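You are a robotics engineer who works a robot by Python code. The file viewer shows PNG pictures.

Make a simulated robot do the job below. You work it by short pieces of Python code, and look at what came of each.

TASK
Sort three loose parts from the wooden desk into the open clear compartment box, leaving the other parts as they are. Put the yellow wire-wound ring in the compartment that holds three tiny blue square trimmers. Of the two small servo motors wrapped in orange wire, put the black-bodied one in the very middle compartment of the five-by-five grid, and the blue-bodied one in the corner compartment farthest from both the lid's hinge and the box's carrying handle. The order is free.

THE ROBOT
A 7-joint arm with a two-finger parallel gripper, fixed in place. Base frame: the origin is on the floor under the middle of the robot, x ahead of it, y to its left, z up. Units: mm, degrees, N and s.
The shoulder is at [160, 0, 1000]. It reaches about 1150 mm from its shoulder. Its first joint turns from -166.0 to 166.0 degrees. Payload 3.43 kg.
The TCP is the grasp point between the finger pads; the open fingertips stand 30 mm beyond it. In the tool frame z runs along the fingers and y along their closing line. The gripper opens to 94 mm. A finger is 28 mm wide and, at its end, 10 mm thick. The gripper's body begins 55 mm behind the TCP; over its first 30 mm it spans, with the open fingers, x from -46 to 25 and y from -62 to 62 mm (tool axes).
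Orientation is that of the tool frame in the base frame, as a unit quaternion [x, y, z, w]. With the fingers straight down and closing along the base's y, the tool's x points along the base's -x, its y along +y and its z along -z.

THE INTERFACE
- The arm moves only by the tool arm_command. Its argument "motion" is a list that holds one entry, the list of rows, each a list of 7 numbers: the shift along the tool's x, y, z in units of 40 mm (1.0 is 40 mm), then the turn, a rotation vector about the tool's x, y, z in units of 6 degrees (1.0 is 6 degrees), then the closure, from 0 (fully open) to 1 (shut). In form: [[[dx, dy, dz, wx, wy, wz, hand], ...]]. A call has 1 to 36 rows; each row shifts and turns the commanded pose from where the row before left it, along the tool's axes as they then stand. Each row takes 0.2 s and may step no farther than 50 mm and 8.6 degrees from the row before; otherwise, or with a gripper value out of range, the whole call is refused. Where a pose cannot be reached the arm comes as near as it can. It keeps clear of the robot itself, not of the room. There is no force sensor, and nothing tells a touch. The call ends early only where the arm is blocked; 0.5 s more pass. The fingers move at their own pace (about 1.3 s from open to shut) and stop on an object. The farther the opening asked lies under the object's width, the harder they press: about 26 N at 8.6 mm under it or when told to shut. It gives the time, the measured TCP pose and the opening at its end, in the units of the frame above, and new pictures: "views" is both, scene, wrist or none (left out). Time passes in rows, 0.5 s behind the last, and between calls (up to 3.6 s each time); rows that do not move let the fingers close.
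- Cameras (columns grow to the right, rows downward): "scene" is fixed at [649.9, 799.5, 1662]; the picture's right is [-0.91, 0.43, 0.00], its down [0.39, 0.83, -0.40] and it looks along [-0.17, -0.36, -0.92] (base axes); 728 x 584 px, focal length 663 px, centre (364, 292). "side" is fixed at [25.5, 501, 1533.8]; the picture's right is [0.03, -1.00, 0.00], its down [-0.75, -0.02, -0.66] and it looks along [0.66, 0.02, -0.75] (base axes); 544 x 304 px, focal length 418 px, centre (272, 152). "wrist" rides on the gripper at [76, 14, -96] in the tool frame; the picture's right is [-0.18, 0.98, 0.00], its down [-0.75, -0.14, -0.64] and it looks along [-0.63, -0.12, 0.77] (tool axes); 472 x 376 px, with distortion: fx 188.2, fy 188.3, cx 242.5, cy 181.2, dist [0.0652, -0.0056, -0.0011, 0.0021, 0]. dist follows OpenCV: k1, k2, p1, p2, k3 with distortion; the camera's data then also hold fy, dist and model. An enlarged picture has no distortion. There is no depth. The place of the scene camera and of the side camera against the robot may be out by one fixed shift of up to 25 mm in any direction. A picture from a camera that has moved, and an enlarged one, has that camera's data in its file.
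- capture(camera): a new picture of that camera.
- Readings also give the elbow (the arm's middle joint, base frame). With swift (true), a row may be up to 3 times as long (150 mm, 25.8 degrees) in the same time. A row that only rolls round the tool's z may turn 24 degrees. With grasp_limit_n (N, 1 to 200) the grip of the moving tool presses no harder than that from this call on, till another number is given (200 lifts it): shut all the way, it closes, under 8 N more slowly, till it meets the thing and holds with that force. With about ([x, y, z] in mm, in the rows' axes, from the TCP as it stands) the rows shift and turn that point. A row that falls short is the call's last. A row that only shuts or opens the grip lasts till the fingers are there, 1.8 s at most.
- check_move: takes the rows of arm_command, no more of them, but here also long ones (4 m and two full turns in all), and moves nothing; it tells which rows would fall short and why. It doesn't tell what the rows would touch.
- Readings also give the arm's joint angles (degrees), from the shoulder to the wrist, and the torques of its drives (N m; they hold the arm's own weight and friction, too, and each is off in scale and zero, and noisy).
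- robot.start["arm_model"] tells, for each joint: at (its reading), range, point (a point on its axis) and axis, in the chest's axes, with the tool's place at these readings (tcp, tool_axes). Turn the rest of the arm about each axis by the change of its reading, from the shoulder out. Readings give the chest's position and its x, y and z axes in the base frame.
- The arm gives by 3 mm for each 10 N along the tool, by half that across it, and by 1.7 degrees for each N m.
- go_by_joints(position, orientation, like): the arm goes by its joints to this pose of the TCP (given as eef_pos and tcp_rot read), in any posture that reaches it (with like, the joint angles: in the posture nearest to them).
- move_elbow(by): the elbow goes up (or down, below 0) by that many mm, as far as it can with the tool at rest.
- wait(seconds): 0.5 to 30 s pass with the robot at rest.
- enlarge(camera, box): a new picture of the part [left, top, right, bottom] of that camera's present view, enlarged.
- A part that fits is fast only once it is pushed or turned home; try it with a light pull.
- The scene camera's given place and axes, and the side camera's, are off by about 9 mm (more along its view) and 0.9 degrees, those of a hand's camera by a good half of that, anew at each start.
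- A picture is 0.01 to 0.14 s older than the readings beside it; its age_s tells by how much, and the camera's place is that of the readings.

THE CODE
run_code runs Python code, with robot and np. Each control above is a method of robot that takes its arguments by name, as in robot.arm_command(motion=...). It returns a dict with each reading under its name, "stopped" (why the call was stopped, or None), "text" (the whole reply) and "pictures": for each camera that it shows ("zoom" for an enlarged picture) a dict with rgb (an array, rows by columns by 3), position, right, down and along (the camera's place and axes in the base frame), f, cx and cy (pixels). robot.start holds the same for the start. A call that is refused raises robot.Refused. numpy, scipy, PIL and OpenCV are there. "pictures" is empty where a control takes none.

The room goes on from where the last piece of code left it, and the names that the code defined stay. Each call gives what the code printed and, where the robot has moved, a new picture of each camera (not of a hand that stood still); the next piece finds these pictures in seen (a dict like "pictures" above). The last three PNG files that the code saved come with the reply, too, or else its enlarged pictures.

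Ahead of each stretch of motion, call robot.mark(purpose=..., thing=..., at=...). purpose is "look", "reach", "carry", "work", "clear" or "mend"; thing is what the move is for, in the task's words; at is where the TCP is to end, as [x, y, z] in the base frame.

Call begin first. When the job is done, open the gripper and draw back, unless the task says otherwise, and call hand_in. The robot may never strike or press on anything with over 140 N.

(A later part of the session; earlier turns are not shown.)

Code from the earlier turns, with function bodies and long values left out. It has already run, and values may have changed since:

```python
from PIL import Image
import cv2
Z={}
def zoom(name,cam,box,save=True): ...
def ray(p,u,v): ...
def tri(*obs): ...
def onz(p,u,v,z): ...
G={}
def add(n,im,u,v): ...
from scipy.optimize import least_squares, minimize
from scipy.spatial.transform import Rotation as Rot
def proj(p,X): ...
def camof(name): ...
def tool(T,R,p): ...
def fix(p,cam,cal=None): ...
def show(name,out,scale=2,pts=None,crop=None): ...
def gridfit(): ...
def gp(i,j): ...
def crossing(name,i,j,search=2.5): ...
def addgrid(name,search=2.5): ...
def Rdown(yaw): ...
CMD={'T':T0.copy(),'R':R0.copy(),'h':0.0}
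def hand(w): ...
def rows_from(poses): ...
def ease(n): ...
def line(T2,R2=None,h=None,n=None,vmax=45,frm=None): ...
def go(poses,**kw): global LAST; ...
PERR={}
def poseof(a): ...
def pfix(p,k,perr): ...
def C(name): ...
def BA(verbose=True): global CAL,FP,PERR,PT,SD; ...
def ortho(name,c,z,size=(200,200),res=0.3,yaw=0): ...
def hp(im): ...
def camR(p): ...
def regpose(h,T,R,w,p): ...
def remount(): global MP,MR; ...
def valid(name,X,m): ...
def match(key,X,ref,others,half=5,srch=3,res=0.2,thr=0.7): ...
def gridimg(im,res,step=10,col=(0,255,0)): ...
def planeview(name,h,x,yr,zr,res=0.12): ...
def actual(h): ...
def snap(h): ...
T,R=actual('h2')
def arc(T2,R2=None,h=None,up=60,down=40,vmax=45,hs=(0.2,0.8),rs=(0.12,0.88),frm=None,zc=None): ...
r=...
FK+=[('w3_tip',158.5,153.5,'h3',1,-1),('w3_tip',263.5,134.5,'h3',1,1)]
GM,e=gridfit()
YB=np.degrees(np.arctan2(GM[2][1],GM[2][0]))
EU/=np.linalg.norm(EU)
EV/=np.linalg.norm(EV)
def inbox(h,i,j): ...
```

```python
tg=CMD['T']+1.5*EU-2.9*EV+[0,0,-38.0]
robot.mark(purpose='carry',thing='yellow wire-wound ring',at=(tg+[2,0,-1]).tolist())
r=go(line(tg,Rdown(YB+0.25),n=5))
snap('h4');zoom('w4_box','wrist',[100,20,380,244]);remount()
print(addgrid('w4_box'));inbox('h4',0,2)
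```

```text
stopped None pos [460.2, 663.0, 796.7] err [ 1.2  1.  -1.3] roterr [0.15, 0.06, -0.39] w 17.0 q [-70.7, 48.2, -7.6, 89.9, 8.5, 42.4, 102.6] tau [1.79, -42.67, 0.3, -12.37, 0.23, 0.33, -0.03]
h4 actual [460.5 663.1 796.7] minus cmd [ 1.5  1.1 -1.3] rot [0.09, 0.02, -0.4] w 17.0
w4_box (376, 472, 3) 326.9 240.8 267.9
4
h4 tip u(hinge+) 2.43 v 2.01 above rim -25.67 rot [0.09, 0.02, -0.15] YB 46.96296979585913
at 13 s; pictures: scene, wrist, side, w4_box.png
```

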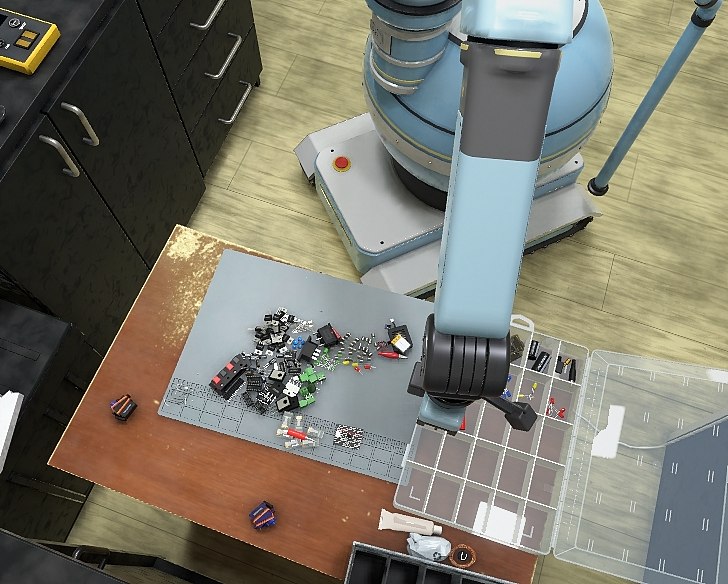

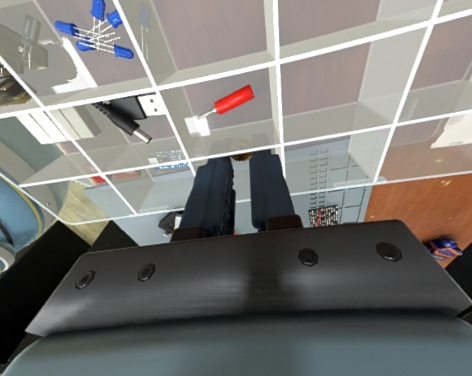

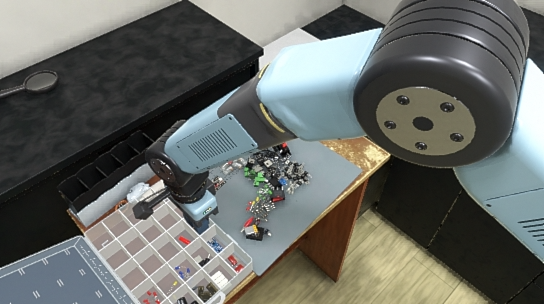

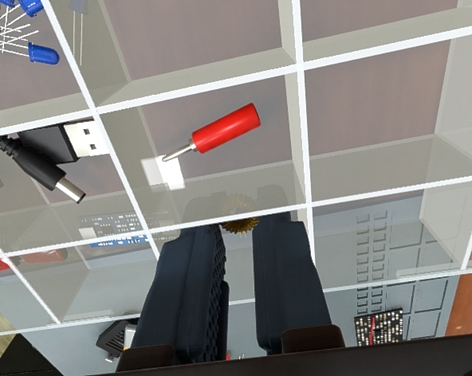

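```python
robot.mark(purpose='clear',thing='yellow wire-wound ring',at=[460.5,663,797])
r=go([(CMD['T'],CMD['R'],hand(21.5))])
zoom('w4_rel','wrist',[190,110,290,190]);
SV={}
ims=[]
for n,yaw in(('black',31.9+180),('blue',17.0)):
    a=np.array([np.cos(np.radians(yaw)),np.sin(np.radians(yaw)),0]);hh=np.array([-a[1],a[0],0])
    c=PT[n]+9*hh-(1.5)*a;SV[n]=(c,yaw)
    ims.append(np.hstack([gridimg(np.clip((ortho(s+n,c[:2],z,(50,46),0.1,yaw)/255.)**0.7*255,0,255).astype(np.uint8),0.1,5) for s,z in(('s_',763.4),('d_',763.4),('s_',757.3))]))
Image.fromarray(np.vstack(ims)).save('o1.png');print(SV)
```

```text
stopped None pos [460.7, 663.9, 797.0] err [ 1.7  1.9 -1. ] roterr [0.04, 0.11, -0.39] w 21.9 q [-70.7, 48.2, -7.6, 89.8, 8.5, 42.5, 102.6] tau [1.07, -43.49, 0.33, -12.12, 0.23, 0.3, 0.0]
w4_rel (376, 472, 3) 891.9 247.9 334.1
{'black': (array([842. , 478.4, 763.4]), 211.9), 'blue': (array([721.9, 689.9, 763.5]), 17.0)}
at 14 s; pictures: scene, wrist, side, w4_rel.png, o1.png
```

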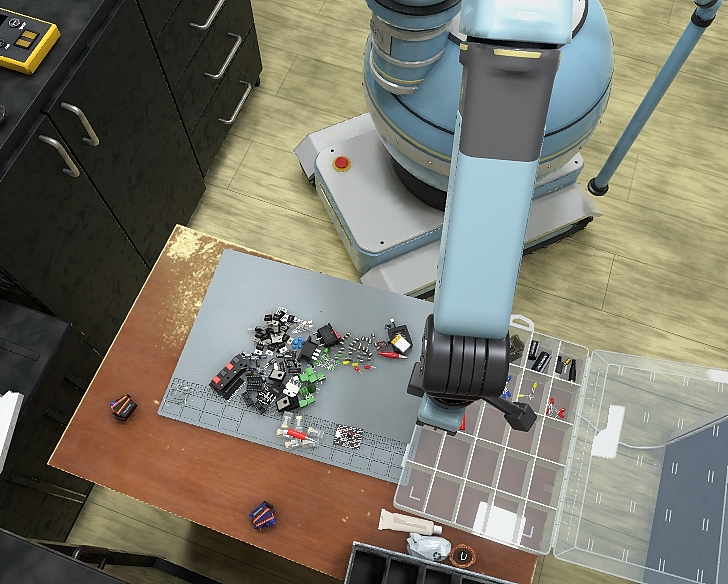

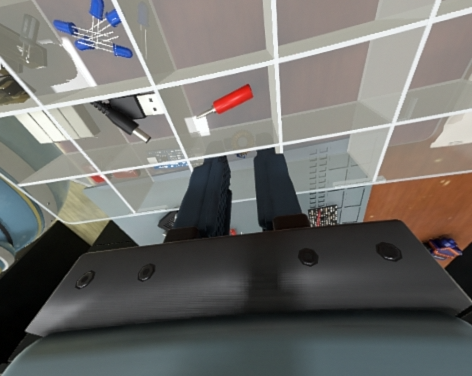

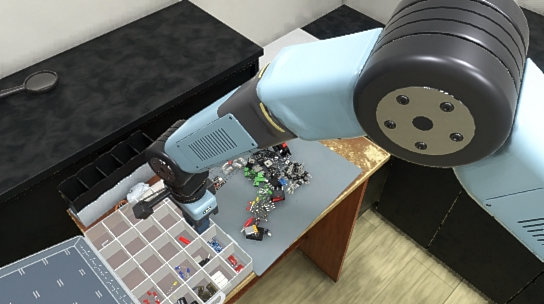

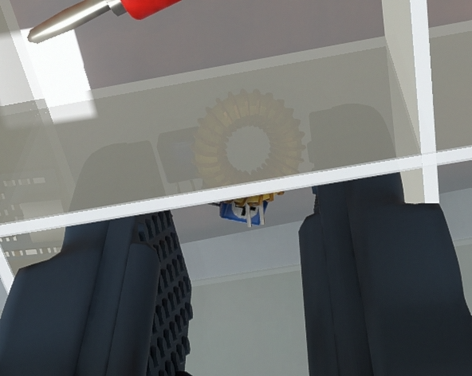

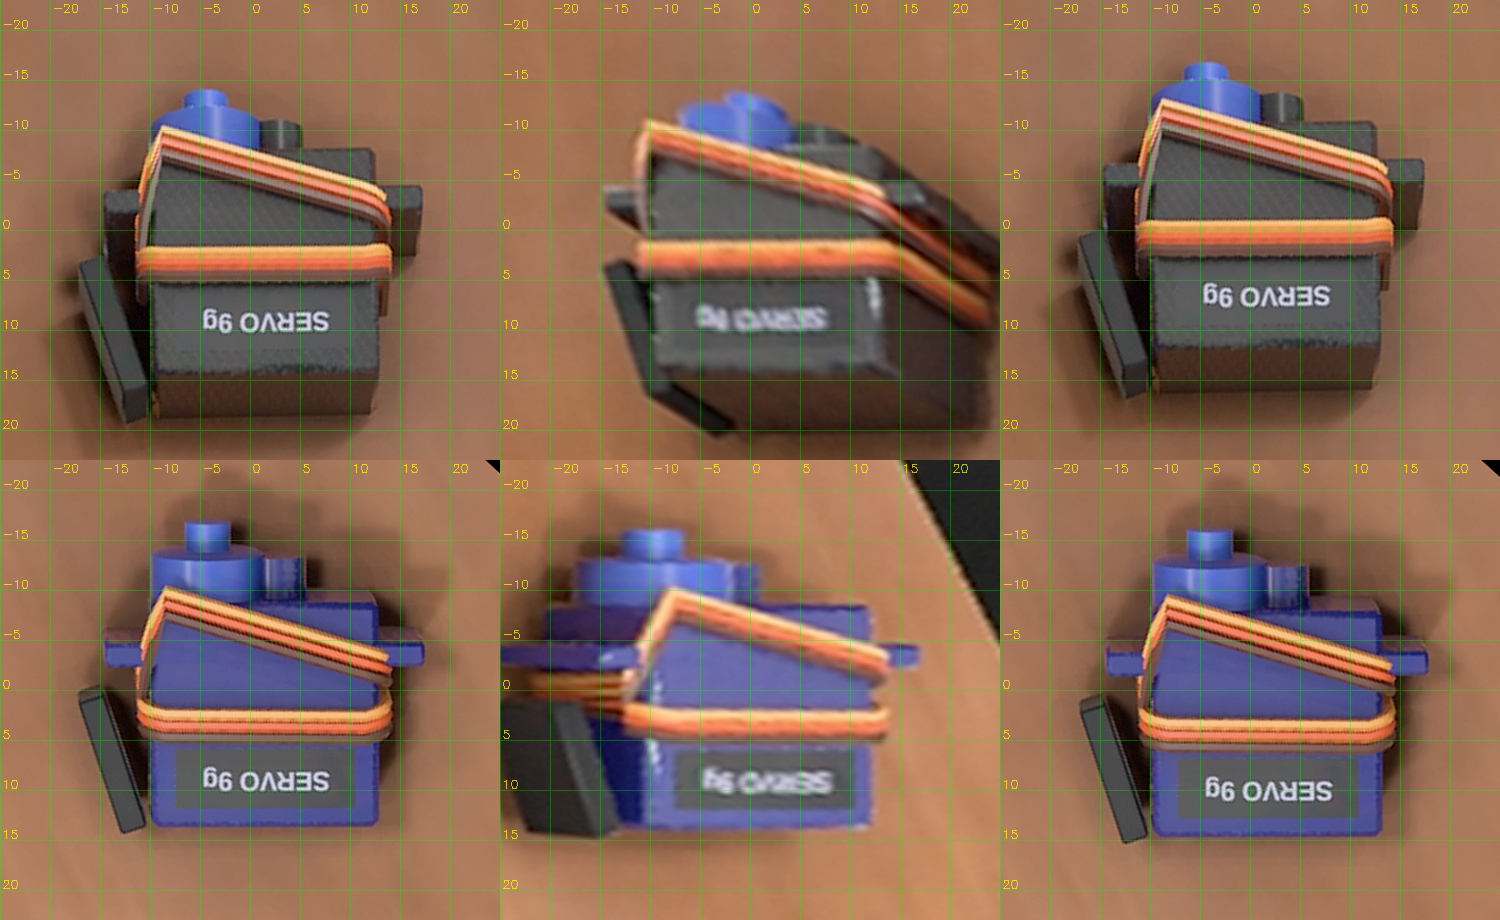

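```python
OFF=np.array([1.8,0.7,-1.0])   # mean of actual minus commanded
def dirv(d): return np.array([np.cos(np.radians(d)),np.sin(np.radians(d)),0])
c,yaw=SV['black'];gb=c+1.0*dirv(yaw+90);gb[2]=785.6
P=arc(gb-OFF,Rdown(121.9+0.3),hand(46),zc=872,rs=(0.13,0.86),hs=(0.15,0.6))
print(np.array([list(p[0])+[np.degrees(np.arctan2(p[1][1,1],p[1][0,1])),94*(1-p[2])] for p in P]))
ck=robot.check_move(motion=[rows_from(P)])['text'];print(ck)
if ck.startswith('every row'):
    robot.mark(purpose='reach',thing='black-bodied servo motor',at=gb.tolist())
    r=go(P);snap('h5')
    zoom('w5_tip','wrist',[180,95,310,199]);zoom('s5_trim','scene',[400,372,490,444]);remount()
    T,R=actual('h5');print('servo centre in tool',R.T@(np.r_[gb[:2],757.3]-T))
```

```text
[[459.  662.  800.   47.2  21.5]
 [459.  662.  805.9  47.2  21.5]
 [459.  662.  815.6  47.2  21.5]
 [459.3 661.9 829.   47.2  21.5]
 [460.7 661.2 845.8  47.2  21.5]
 [468.9 657.2 863.2  47.2  21.5]
 [488.5 647.7 870.2  48.2  22.5]
 [511.6 636.5 871.7  51.2  25.1]
 [536.7 624.3 872.   56.   27.9]
 [563.5 611.3 872.   62.2  30.9]
 [591.6 597.7 872.   69.5  34. ]
 [620.5 583.7 872.   77.4  37.3]
 [649.9 569.4 872.   85.7  40.6]
 [679.2 555.2 872.   93.9  43.8]
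 [708.1 541.2 872.  101.7  46. ]
 [736.2 527.6 872.  108.8  46. ]
 [763.  514.6 872.  114.7  46. ]
 [788.1 502.4 870.8 119.1  46. ]
 [810.7 491.5 865.3 121.7  46. ]
 [827.2 483.4 851.8 122.2  46. ]
 [835.5 479.4 834.  122.2  46. ]
 [838.9 477.8 817.5 122.2  46. ]
 [840.2 477.1 804.2 122.2  46. ]
 [840.6 476.9 794.5 122.2  46. ]
 [840.7 476.9 788.6 122.2  46. ]
 [840.7 476.9 786.6 122.2  46. ]]
every row is in reach
stopped None pos [840.7, 476.2, 786.5] err [ 0.  -0.7 -0.1] roterr [-0.08, -0.14, -0.51] w 45.8 q [-30.4, 59.2, 8.8, 67.5, -9.5, 53.8, 8.7] tau [1.33, -49.38, 3.8, -13.43, 0.16, 0.35, 0.02]
h5 actual [841.2 476.1 786.3] minus cmd [ 0.6 -0.8 -0.3] rot [-0.01, -0.13, -0.44] w 45.8
w5_tip (376, 472, 3) 688.6 227.5 310.8
s5_trim (584, 728, 3) 5363.0 -291.2 -646.3
servo centre in tool [-1.8  0.7 29. ]
at 19 s; pictures: scene, wrist, side, w5_tip.png, s5_trim.png
```

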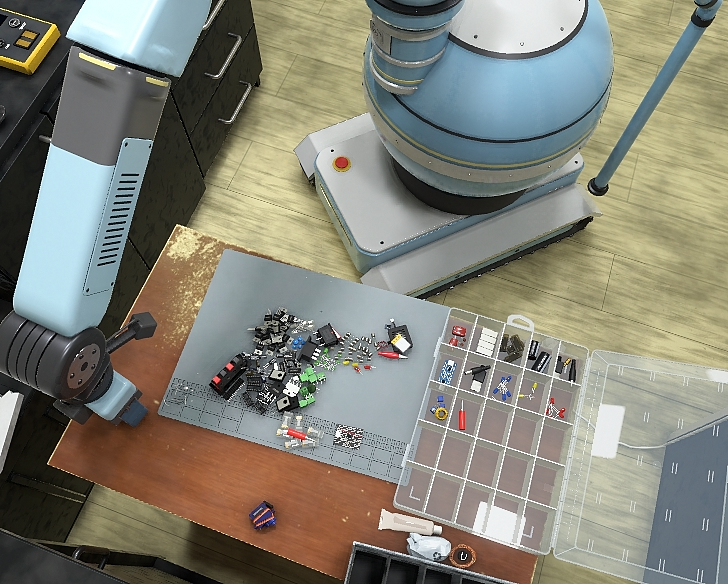

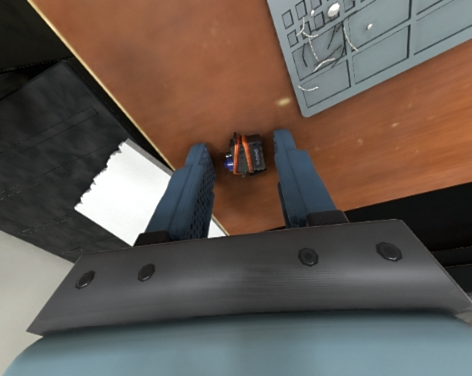

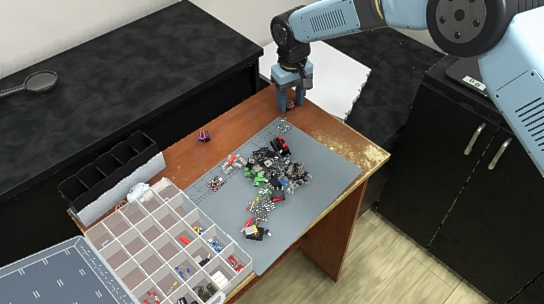

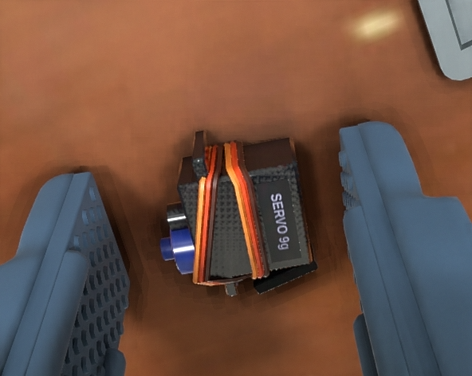

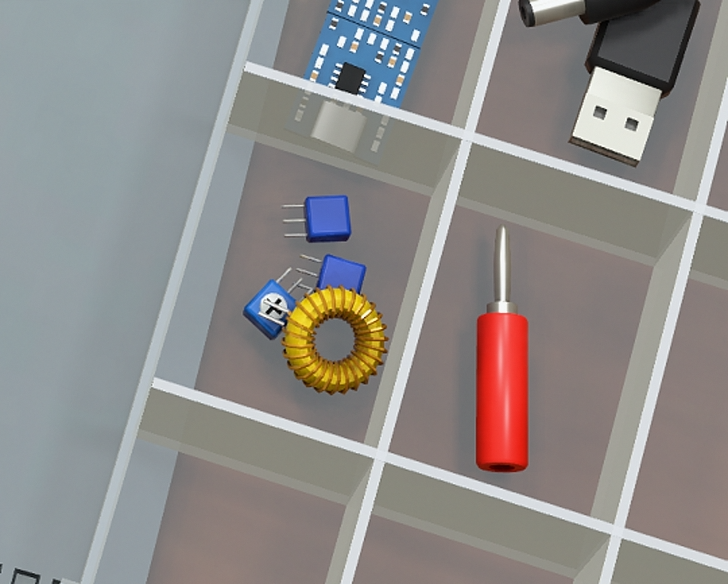

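```python
tg=CMD['T']+[0,0,-1.0]+0.5*CMD['R'][:,1]
robot.mark(purpose='reach',thing='black-bodied servo motor',at=tg.tolist())
r=go([(tg,CMD['R'],1.0),(tg,CMD['R'],1.0)],grasp_limit_n=12)
snap('h6');zoom('w6_tip','wrist',[190,105,300,193]);zoom('d6_tip','side',[259,88,319,122]);remount()
```

```text
stopped None pos [840.5, 477.5, 784.0] err [ 0.1  0.2 -1.6] roterr [0.28, -0.16, -0.4] w 30.0 q [-30.3, 59.3, 9.0, 67.5, -9.4, 53.5, 8.7] tau [1.12, -49.15, 3.6, -13.37, 0.17, 0.24, 0.02]
h6 actual [840.6 477.5 784.5] minus cmd [ 0.1  0.2 -1.1] rot [0.27, -0.17, -0.45] w 30.0
w6_tip (376, 472, 3) 812.0 225.7 325.0
d6_tip (304, 544, 3) 3734.0 120.0 572.2
at 21 s; pictures: scene, wrist, side, w6_tip.png, d6_tip.png
```

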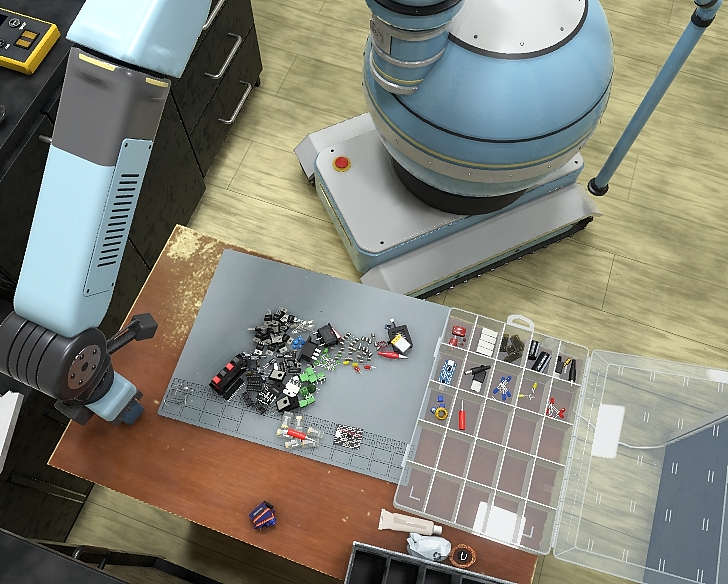

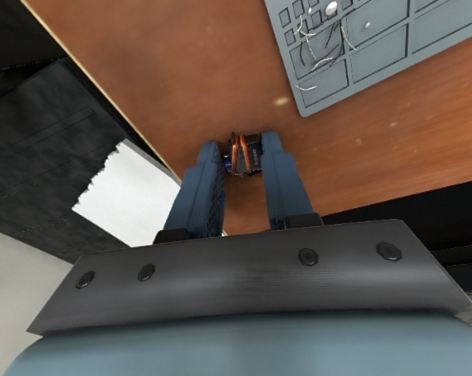

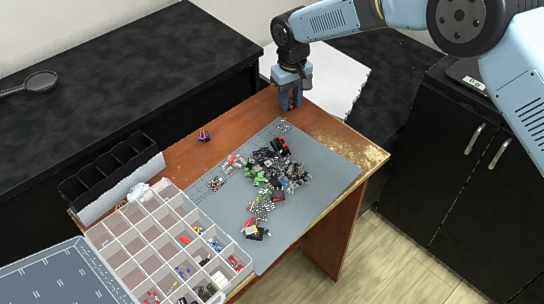

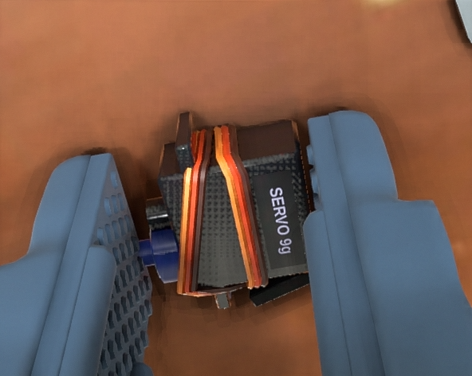

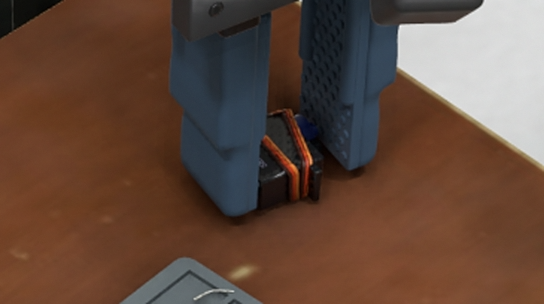

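```python
tg=gp(2.5,2.5)-1.8*EV;tg[2]=792.3+30+15
OFF=np.array([1.2,0.6,-1.0])
P=arc(tg-OFF,Rdown(YB+90+0.4),zc=868)
ck=robot.check_move(motion=[rows_from(P)])['text'];print(ck,len(P))
if ck.startswith('every row'):
    robot.mark(purpose='carry',thing='black-bodied servo motor',at=np.r_[tg[:2],823.5].tolist())
    r=go(P);snap('h7')
    zoom('w7_l','wrist',[40,0,240,160],False);zoom('w7_r','wrist',[230,0,430,160],False)
    zoom('w7_tip','wrist',[180,95,310,199]);zoom('w7_box','wrist',[100,0,380,224]);zoom('d7_tip','side',[120,195,230,257]);remount()
    inbox('h7',2,2)
```

```text
every row is in reach 21
stopped None pos [403.3, 715.6, 837.6] err [ 1.6  4.5 -0.7] roterr [0.15, -0.06, -0.44] w 30.0 q [-63.7, 47.8, 11.9, 84.6, -11.8, 48.6, 32.7] tau [1.61, -43.54, 5.06, -13.18, 0.28, 0.36, -0.04]
h7 actual [403.5 715.1 837.1] minus cmd [ 1.8  3.9 -1.2] rot [0.15, -0.09, -0.52] w 30.0
w7_l (376, 472, 3) 465.7 476.3 425.3
w7_r (376, 472, 3) 465.7 32.5 425.3
w7_tip (376, 472, 3) 688.6 227.5 310.8
w7_box (376, 472, 3) 328.2 240.8 300.7
d7_tip (304, 544, 3) 2047.7 747.6 -210.8
h7 tip u(hinge+) 1.87 v 1.10 above rim 14.78 rot [0.05, -0.19, 89.88] YB 46.96296979585913
at 26 s; pictures: scene, wrist, side, w7_tip.png, w7_box.png, d7_tip.png
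```

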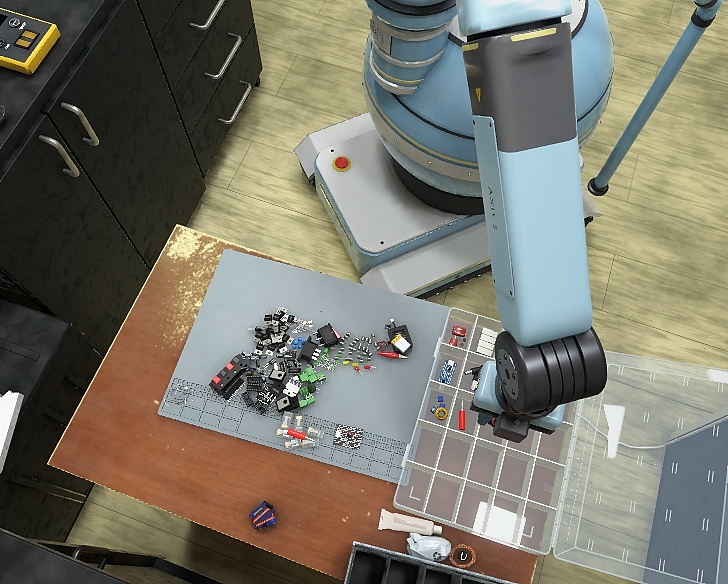

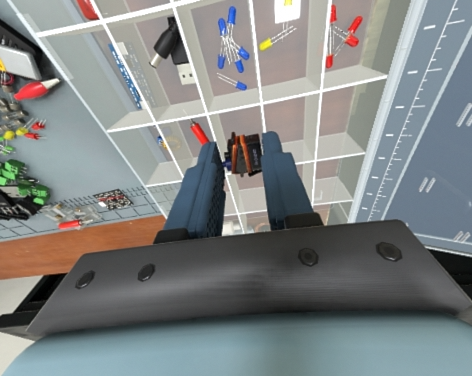

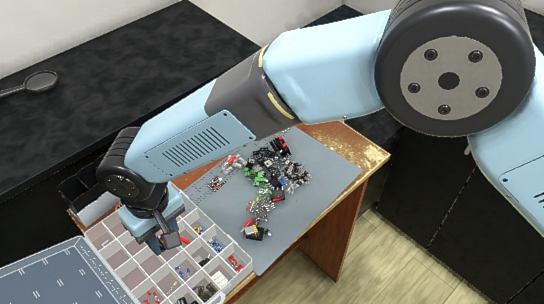

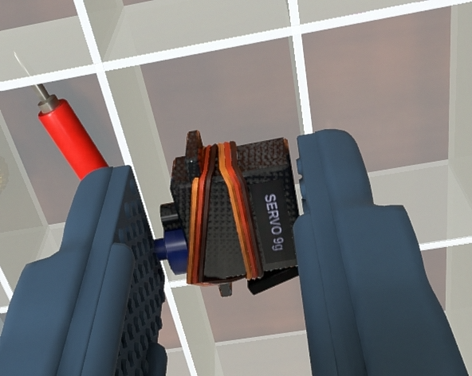

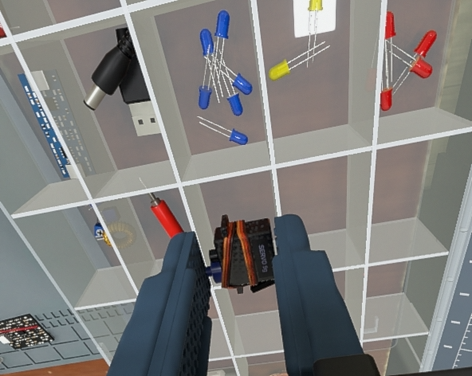

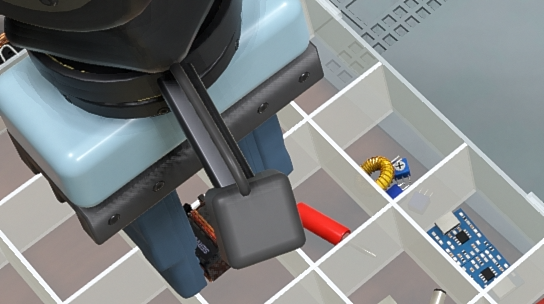

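```python
def locate(h,names,search=3):
    obs=[]
    for n in names:
        for i in range(1,5):
            for j in range(1,5):
                uv=crossing(n,i,j,search)
                if uv is not None: obs.append((n,gp(i,j),uv))
    def res(e):
        o=[]
        for n,X,uv in obs:
            p=pfix(fix(Z[n],'wrist'),h,{h:e});o.append((proj(p,X)[0]-uv)/max(0.6,0.15*p['f']/188))
        return np.r_[np.concatenate(o),e/[1,1,1,.15,.15,.15]]
    s=least_squares(res,np.zeros(6),loss='soft_l1');PERR[h]=s.x
    print(len(obs),'crossings, correction',np.round(s.x,2).tolist(),'rms',round(float(np.sqrt(np.mean(s.fun[:-6]**2))),2))
locate('h7',['w7_l','w7_r','w7_tip','w7_box']);inbox('h7',2,2)
def toolview(name,h,z,half=30,res=0.1):
    T,R=actual(h);s=np.arange(-half,half,res);Y,X=np.meshgrid(s,-s)
    W=T+np.stack([X,Y,np.full_like(X,z)],-1).reshape(-1,3)@R.T
    uv=proj(C(name),W).astype(np.float32).reshape(*X.shape,2)
    return gridimg(cv2.remap(Z[name]['rgb'],uv[...,0],uv[...,1],cv2.INTER_CUBIC),res,5)
Image.fromarray(np.hstack([toolview('w7_tip','h7',z) for z in(21.2,33.5)])).save('o1.png')
```

```text
12 crossings, correction [-0.05, -1.31, 0.64, 0.0, -0.03, 0.03] rms 0.24
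h7 tip u(hinge+) 1.00 v 0.12 above rim 15.42 rot [0.02, -0.21, 89.91] YB 46.96296979585913
at 26 s; pictures: o1.png
```

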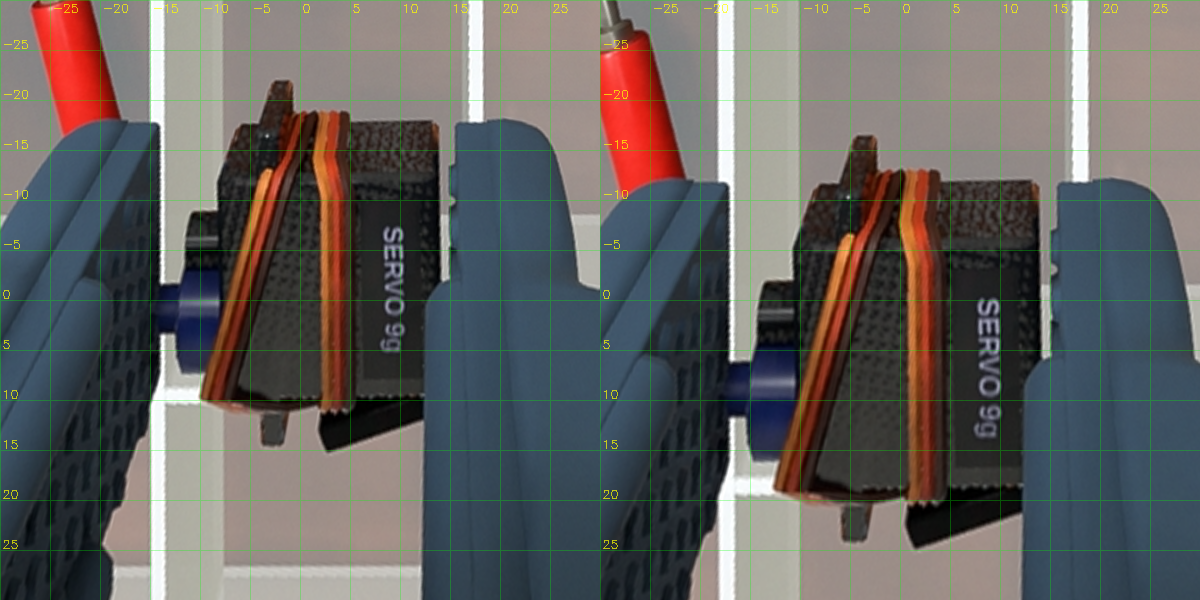

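```python
tg=CMD['T']-1.0*EU-1.0*EV+[0,0,-14.2]
robot.mark(purpose='carry',thing='black-bodied servo motor',at=np.r_[(gp(2.5,2.5)-EV)[:2],823.5].tolist())
r=go(line(tg,n=3));snap('h8')
zoom('w8_l','wrist',[40,0,240,160],False);zoom('w8_r','wrist',[230,0,430,160],False);zoom('w8_tip','wrist',[180,95,310,199]);remount()
locate('h8',['w8_l','w8_r','w8_tip']);inbox('h8',2,2)
T,R=actual('h8');d=T+30*R[:,2]-gp(2.5,2.5)
if abs(d@EU)<2 and abs(d@EV)<5 and d[2]<3:
    robot.mark(purpose='clear',thing='black-bodied servo motor',at=T.tolist())
    r=go([(CMD['T'],CMD['R'],hand(46))])
    zoom('w8_rel','wrist',[180,75,310,179])
```

```text
stopped None pos [402.0, 711.9, 822.5] err [ 0.2  2.2 -1.6] roterr [0.15, -0.06, -0.44] w 30.1 q [-63.8, 48.7, 11.7, 85.0, -12.0, 47.3, 32.9] tau [1.23, -44.96, 4.39, -12.99, 0.2, 0.17, 0.0]
h8 actual [402.6 712.2 823. ] minus cmd [ 0.8  2.5 -1.1] rot [0.16, -0.11, -0.46] w 30.1
w8_l (376, 472, 3) 465.7 476.3 425.3
w8_r (376, 472, 3) 465.7 32.5 425.3
w8_tip (376, 472, 3) 688.6 227.5 310.8
7 crossings, correction [0.2, -0.27, -0.32, -0.02, -0.0, 0.01] rms 0.27
h8 tip u(hinge+) 0.23 v -1.65 above rim 0.36 rot [0.02, -0.19, 89.95] YB 46.96296979585913
stopped None pos [401.5, 710.5, 822.9] err [-0.3  0.8 -1.2] roterr [0.15, -0.06, -0.44] w 46.3 q [-63.8, 48.6, 11.7, 85.2, -12.0, 47.2, 32.9] tau [0.95, -44.25, 4.75, -13.08, 0.23, 0.32, 0.01]
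w8_rel (376, 472, 3) 688.6 227.5 382.1
at 28 s; pictures: scene, wrist, side, w8_tip.png, w8_rel.png
```

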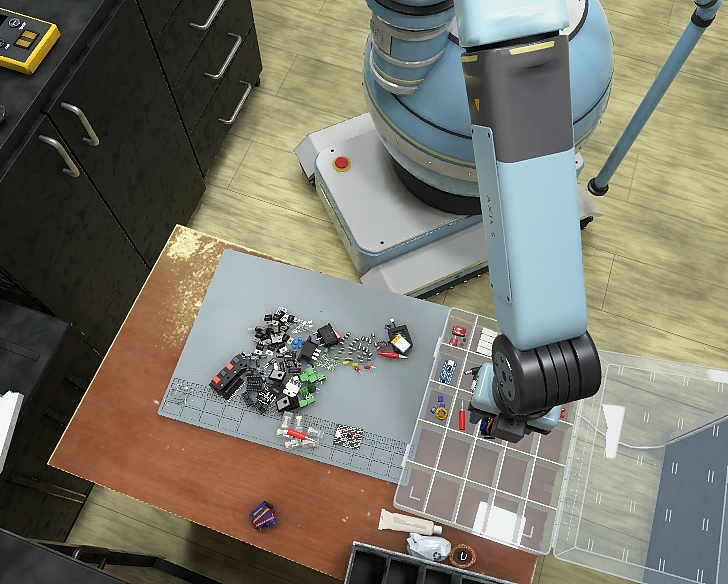

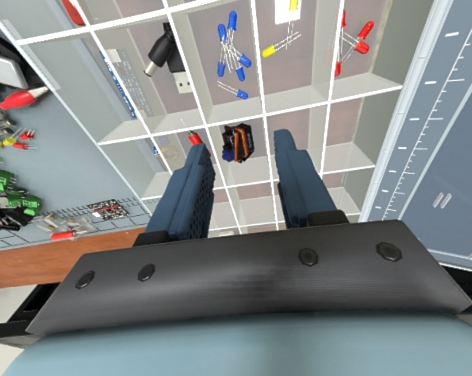

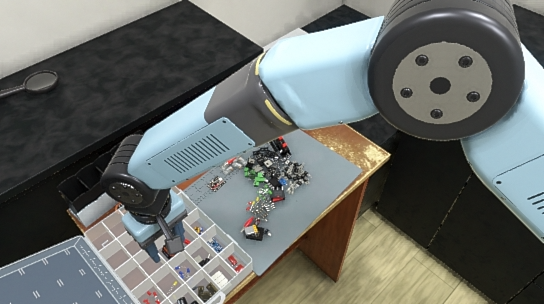

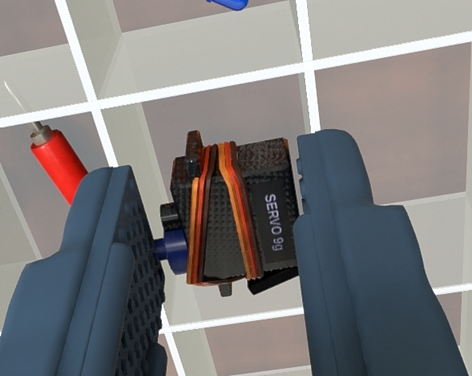

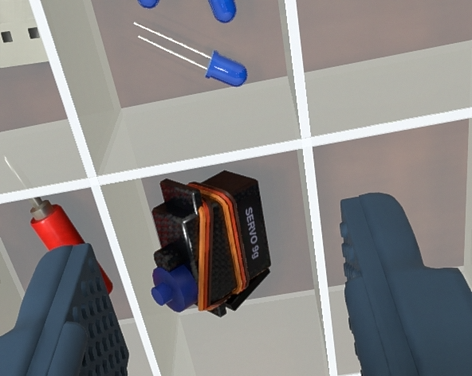

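```python
zoom('w8_rel2','wrist',[200,105,280,169]);zoom('s8_mid','scene',[450,390,540,462]);zoom('d8_mid','side',[130,225,200,264])
```

```text
w8_rel2 (376, 472, 3) 1114.9 250.9 447.3
s8_mid (584, 728, 3) 5363.0 -695.6 -791.9
d8_mid (304, 544, 3) 3245.5 1103.5 -566.9
at 28 s; pictures: w8_rel2.png, s8_mid.png, d8_mid.png
```

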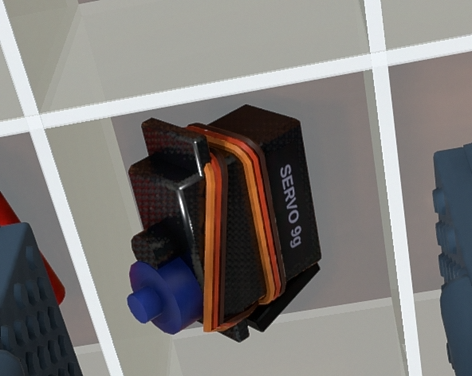

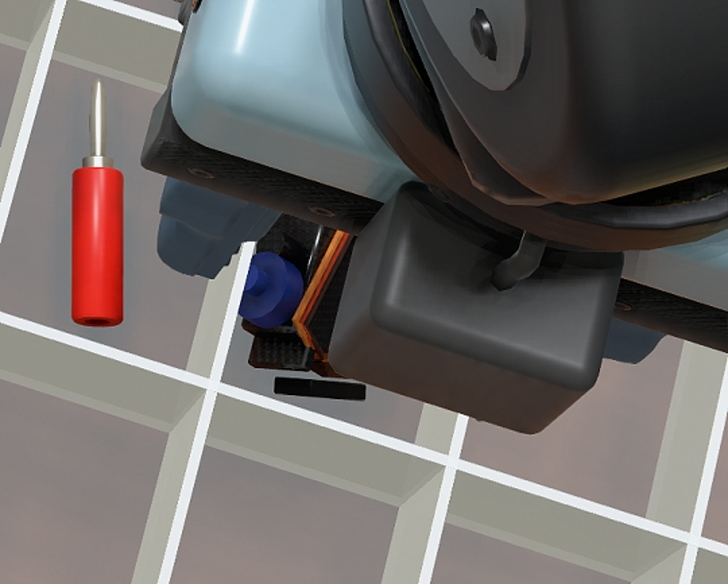

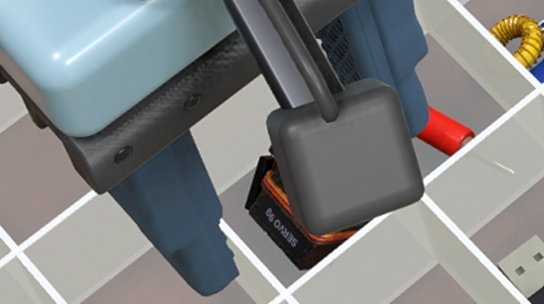

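```python
snap('h9');zoom('w9_l','wrist',[40,0,240,160],False);zoom('w9_r','wrist',[230,0,430,160],False);Z['w9_rel']=dict(Z['w8_rel2']);remount()
locate('h9',['w9_l','w9_r','w9_rel']);inbox('h9',2,2)
def bx(X,i,j):
    d=X-gp(i+.5,j+.5);return np.array([d@EU,d@EV,d[2]])
for nm,o in{'label':[('w9_rel',291,206),('d8_mid',281,226)],'shaft':[('w9_rel',136,307),('s8_mid',254,281)],'wire corner':[('w9_rel',208,331),('s8_mid',293,322)],'bottom corner':[('w9_rel',300,121),('d8_mid',303,269)]}.items():
    x,e=tri(*[(C(a),u,v) for a,u,v in o]);print(nm,bx(x,2,2),np.round(e,1))
```

```text
h9 actual [401.3 711.  822.6] minus cmd [-0.4  1.3 -1.5] rot [0.16, -0.06, -0.47] w 46.3
w9_l (376, 472, 3) 465.7 476.3 425.3
w9_r (376, 472, 3) 465.7 32.5 425.3
6 crossings, correction [0.59, 0.39, 0.3, -0.02, -0.01, 0.02] rms 0.34
h9 tip u(hinge+) 0.52 v -2.65 above rim 0.64 rot [0.06, -0.17, 89.95] YB 46.96296979585913
label [  6.1  -1.2 -20.4] [0. 0.]
shaft [-16.4   6.  -11.9] [0.7 0.7]
wire corner [ -8.1  11.  -11.2] [0.1 0.1]
bottom corner [  8.8 -12.  -24.2] [0.6 0.6]
at 28 s; pictures: 110_zoom.png, 111_zoom.png
```

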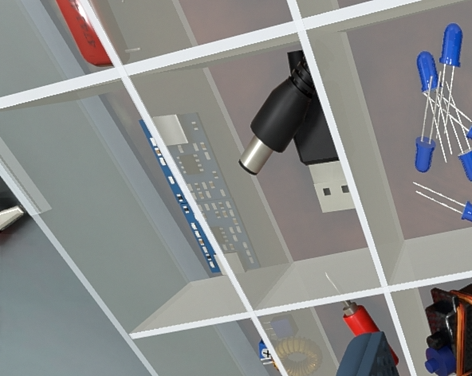

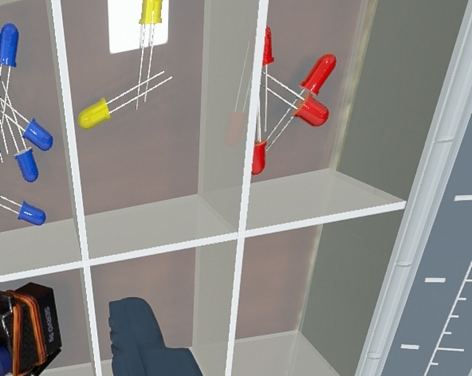

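```python
c,yaw=SV['blue'];gb=c+1.0*dirv(yaw+90);gb[2]=785.2
OFF=np.array([0.8,0.3,-0.8])
P=arc(gb-OFF,Rdown(107+0.45),zc=866)
ck=robot.check_move(motion=[rows_from(P)])['text'];print(ck,len(P))
if ck.startswith('every row'):
    robot.mark(purpose='reach',thing='blue-bodied servo motor',at=gb.tolist())
    r=go(P);snap('h10')
    zoom('w10_tip','wrist',[180,95,310,199]);zoom('s10_mid','scene',[420,370,560,482]);remount()
    T,R=actual('h10');print('servo centre in tool',R.T@(np.r_[gb[:2],757.3]-T))
    Image.fromarray(toolview('w10_tip','h10',T[2]-763.4)).save('o1.png')
```

```text
every row is in reach 15
stopped None pos [722.1, 691.2, 788.0] err [1.3 0.6 2. ] roterr [0.3, -0.42, -0.2] w 46.3 q [-49.0, 67.1, 5.0, 49.8, -5.4, 62.8, 36.0] tau [1.37, -53.26, 3.01, -14.74, 0.21, 0.25, -0.01]
h10 actual [722.  691.3 787.3] minus cmd [1.2 0.7 1.3] rot [0.26, -0.39, -0.19] w 46.3
w10_tip (376, 472, 3) 688.6 227.5 310.8
s10_mid (584, 728, 3) 3447.6 -291.2 -404.8
servo centre in tool [ 0.8 -0.3 30. ]
at 31 s; pictures: scene, wrist, side, w10_tip.png, s10_mid.png, o1.png
```

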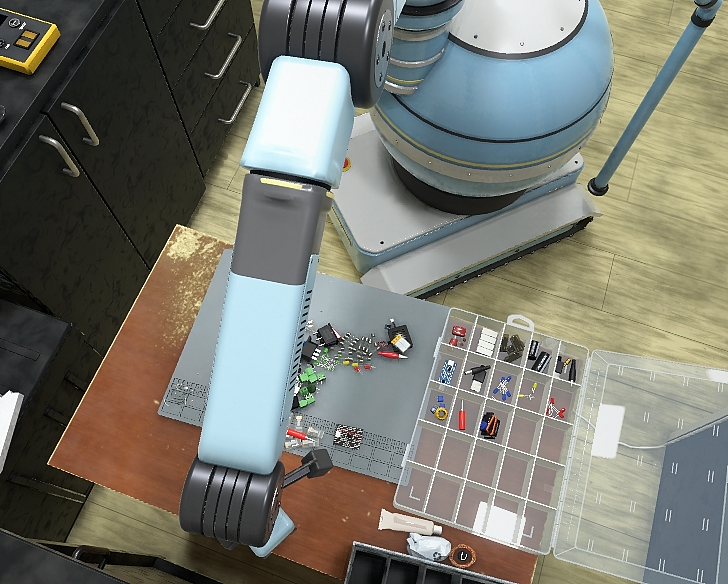

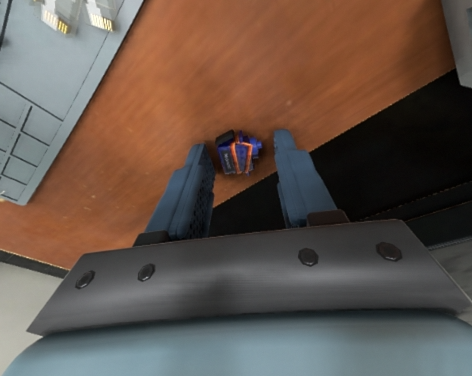

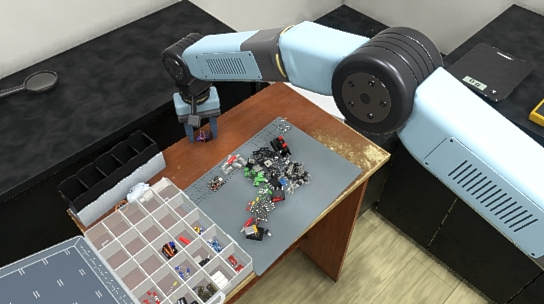

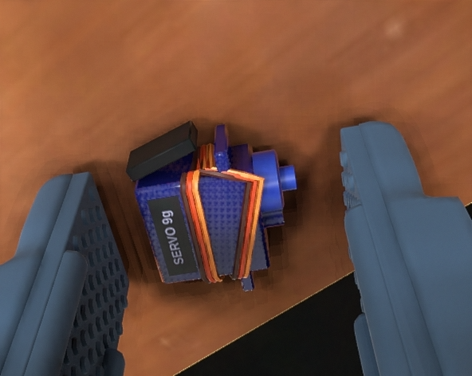

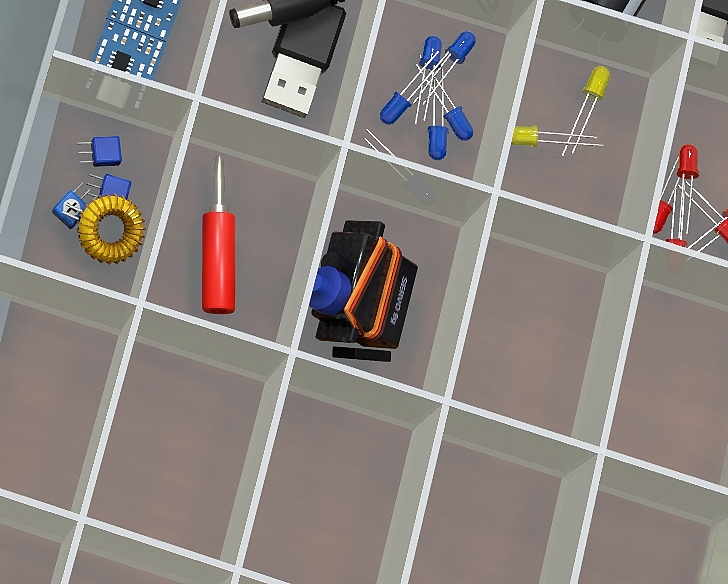

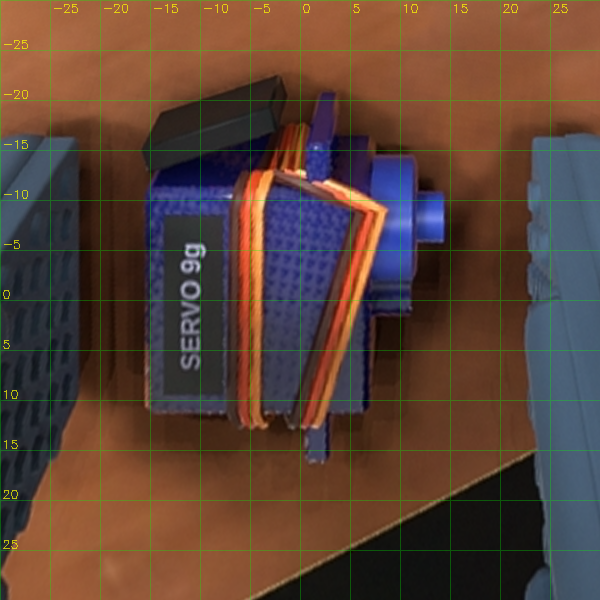

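```python
tg=CMD['T']+[0,0,-2.0]
robot.mark(purpose='reach',thing='blue-bodied servo motor',at=gb.tolist())
r=go([(tg,CMD['R'],1.0),(tg,CMD['R'],1.0)],grasp_limit_n=12)
snap('h11');zoom('w11_tip','wrist',[190,105,300,193],False);remount()
if 28.5<r['width']<31.5 and actual('h11')[0][2]<786.5:
    tg=gp(.5,4.5)-0.5*EV;tg[2]=792.3+30+15
    OFF=np.array([0.6,1.2,-1.0])
    P=arc(tg-OFF,Rdown(YB+90+0.4),zc=862,vmax=40)
    ck=robot.check_move(motion=[rows_from(P)])['text'];print(ck,len(P))
    if ck.startswith('every row'):
        robot.mark(purpose='carry',thing='blue-bodied servo motor',at=np.r_[tg[:2],823.5].tolist())
        r=go(P);snap('h12')
        zoom('w12_l','wrist',[140,0,340,160]);zoom('w12_r','wrist',[250,0,450,160],False)
        zoom('w12_tip','wrist',[180,95,310,199]);zoom('d12_tip','side',[120,160,230,222]);remount()
        locate('h12',['w12_l','w12_r','w12_tip']);inbox('h12',0,4)
```

```text
stopped None pos [720.9, 692.3, 784.3] err [0.1 1.7 0.3] roterr [0.28, -0.3, -0.2] w 31.9 q [-49.0, 67.3, 5.0, 49.7, -5.4, 62.8, 36.1] tau [1.78, -52.23, 2.93, -14.55, 0.27, 0.26, -0.06]
h11 actual [721.7 692.2 784.4] minus cmd [0.9 1.6 0.4] rot [0.22, -0.28, -0.16] w 31.9
w11_tip (376, 472, 3) 812.0 225.7 325.0
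at 32 s; pictures: scene, wrist, side, 120_zoom.png
```

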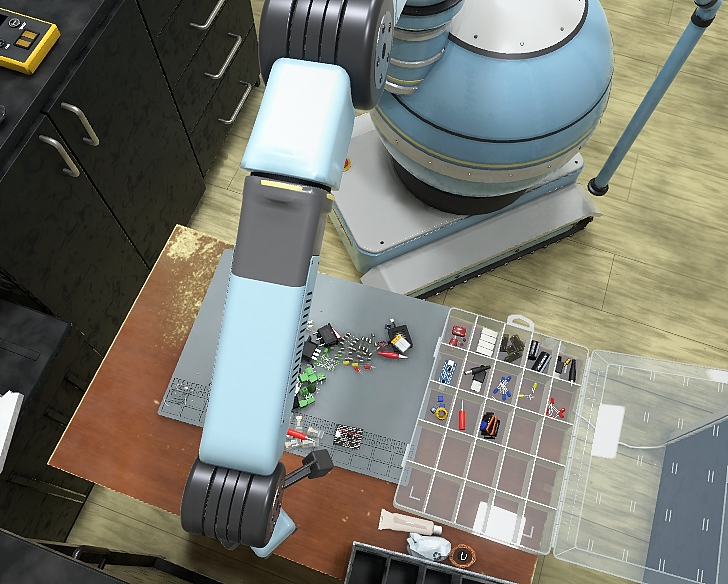

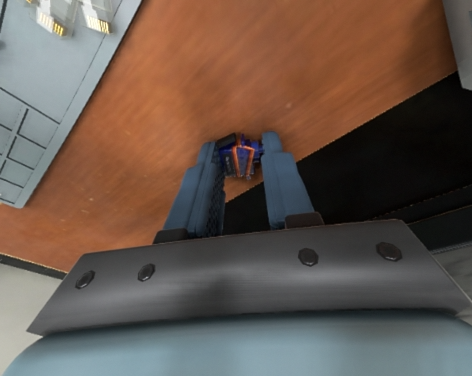

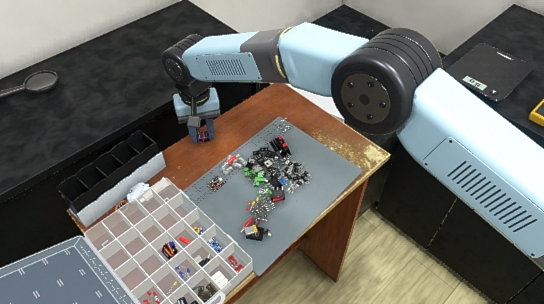

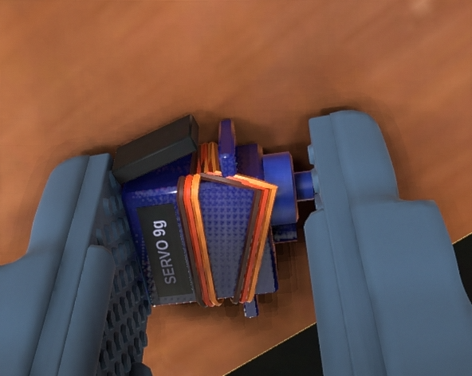

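```python
tg=gp(.5,4.5)-0.5*EV;tg[2]=792.3+30+15
OFF=np.array([0.5,1.2,-0.8])
P=arc(tg-OFF,Rdown(YB+90+0.35),zc=862,vmax=40)
ck=robot.check_move(motion=[rows_from(P)])['text'];print(ck,len(P))
if ck.startswith('every row'):
    robot.mark(purpose='carry',thing='blue-bodied servo motor',at=np.r_[tg[:2],823.5].tolist())
    r=go(P);snap('h12')
    zoom('w12_l','wrist',[140,0,340,160]);zoom('w12_r','wrist',[250,0,450,160],False)
    zoom('w12_tip','wrist',[180,95,310,199]);zoom('d12_tip','side',[120,160,230,222]);remount()
    locate('h12',['w12_l','w12_r','w12_tip']);inbox('h12',0,4)
```

```text
every row is in reach 11
stopped None pos [535.4, 738.7, 837.9] err [ 0.5  0.1 -0.2] roterr [0.14, -0.31, -0.03] w 29.7 q [-57.6, 55.8, 10.7, 67.5, -10.7, 57.4, 22.2] tau [1.28, -48.91, 4.1, -13.96, 0.22, 0.28, 0.04]
h12 actual [535.4 739.5 837.8] minus cmd [ 0.5  0.9 -0.3] rot [0.1, -0.3, -0.03] w 29.7
w12_l (376, 472, 3) 452.1 242.4 419.4
w12_r (376, 472, 3) 465.2 -12.1 424.7
w12_tip (376, 472, 3) 688.6 227.5 310.8
d12_tip (304, 544, 3) 2047.7 747.6 -39.2
6 crossings, correction [-0.26, 0.37, -0.28, 0.01, 0.0, -0.03] rms 0.21
h12 tip u(hinge+) 0.14 v -0.47 above rim 15.27 rot [-0.16, -0.32, 90.28] YB 46.96296979585913
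at 35 s; pictures: scene, wrist, side, w12_l.png, w12_tip.png, d12_tip.png
```

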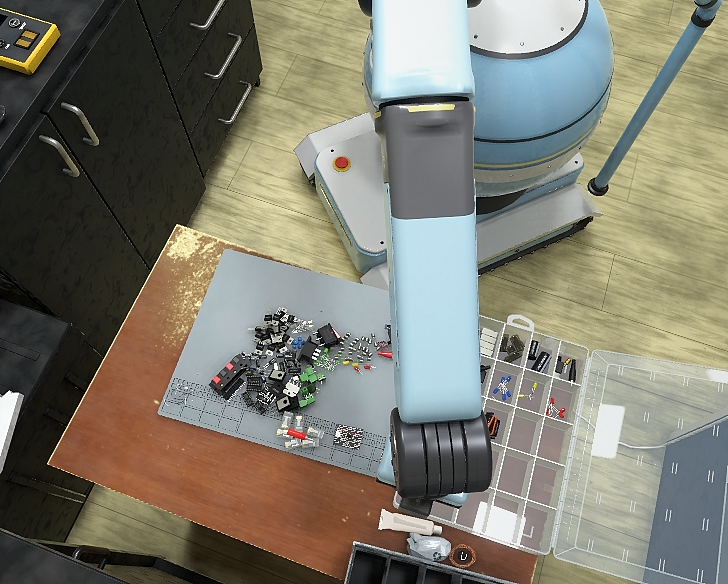

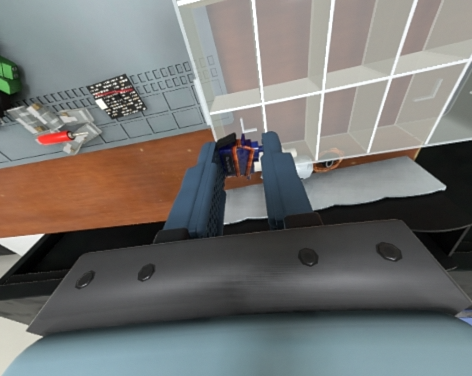

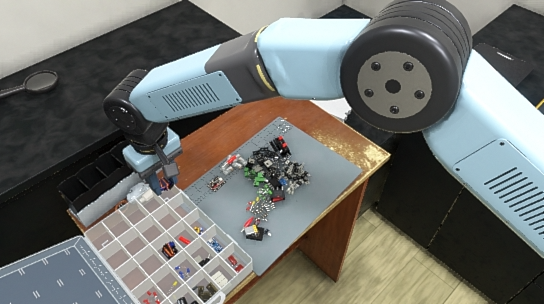

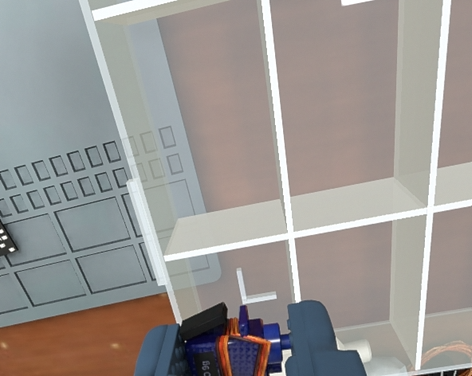

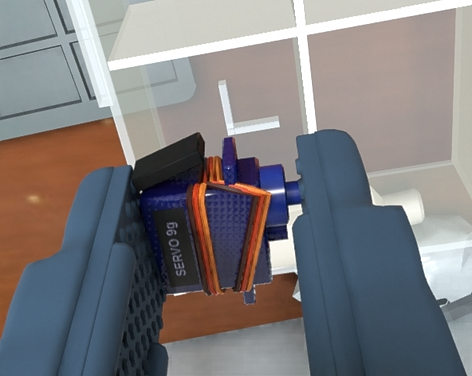

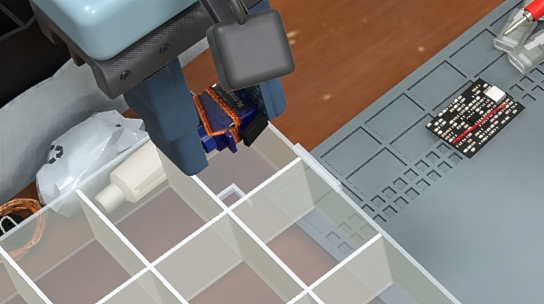

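```python
ims=[gridimg(ortho(n,gp(.5,4.3)[:2],792.3,(76,56),0.14,YB),0.14) for n in('s_corner','d_box1','w0')]
Image.fromarray(np.hstack(ims)).save('o1.png')
for n in('s_corner','d_box1','w0'):
    d=gp(0,4.5)-C(n)['position'];print(n,'du/dz',d@EU/d[2],'dv/dz',d@EV/d[2])
```

```text
s_corner du/dz -0.021911164264906944 dv/dz 0.14571506672808301
d_box1 du/dz 0.3196256766667821 dv/dz -0.7214136991328094
w0 du/dz -0.20603124506992487 dv/dz -1.3136020477553156
at 35 s; pictures: o1.png
```

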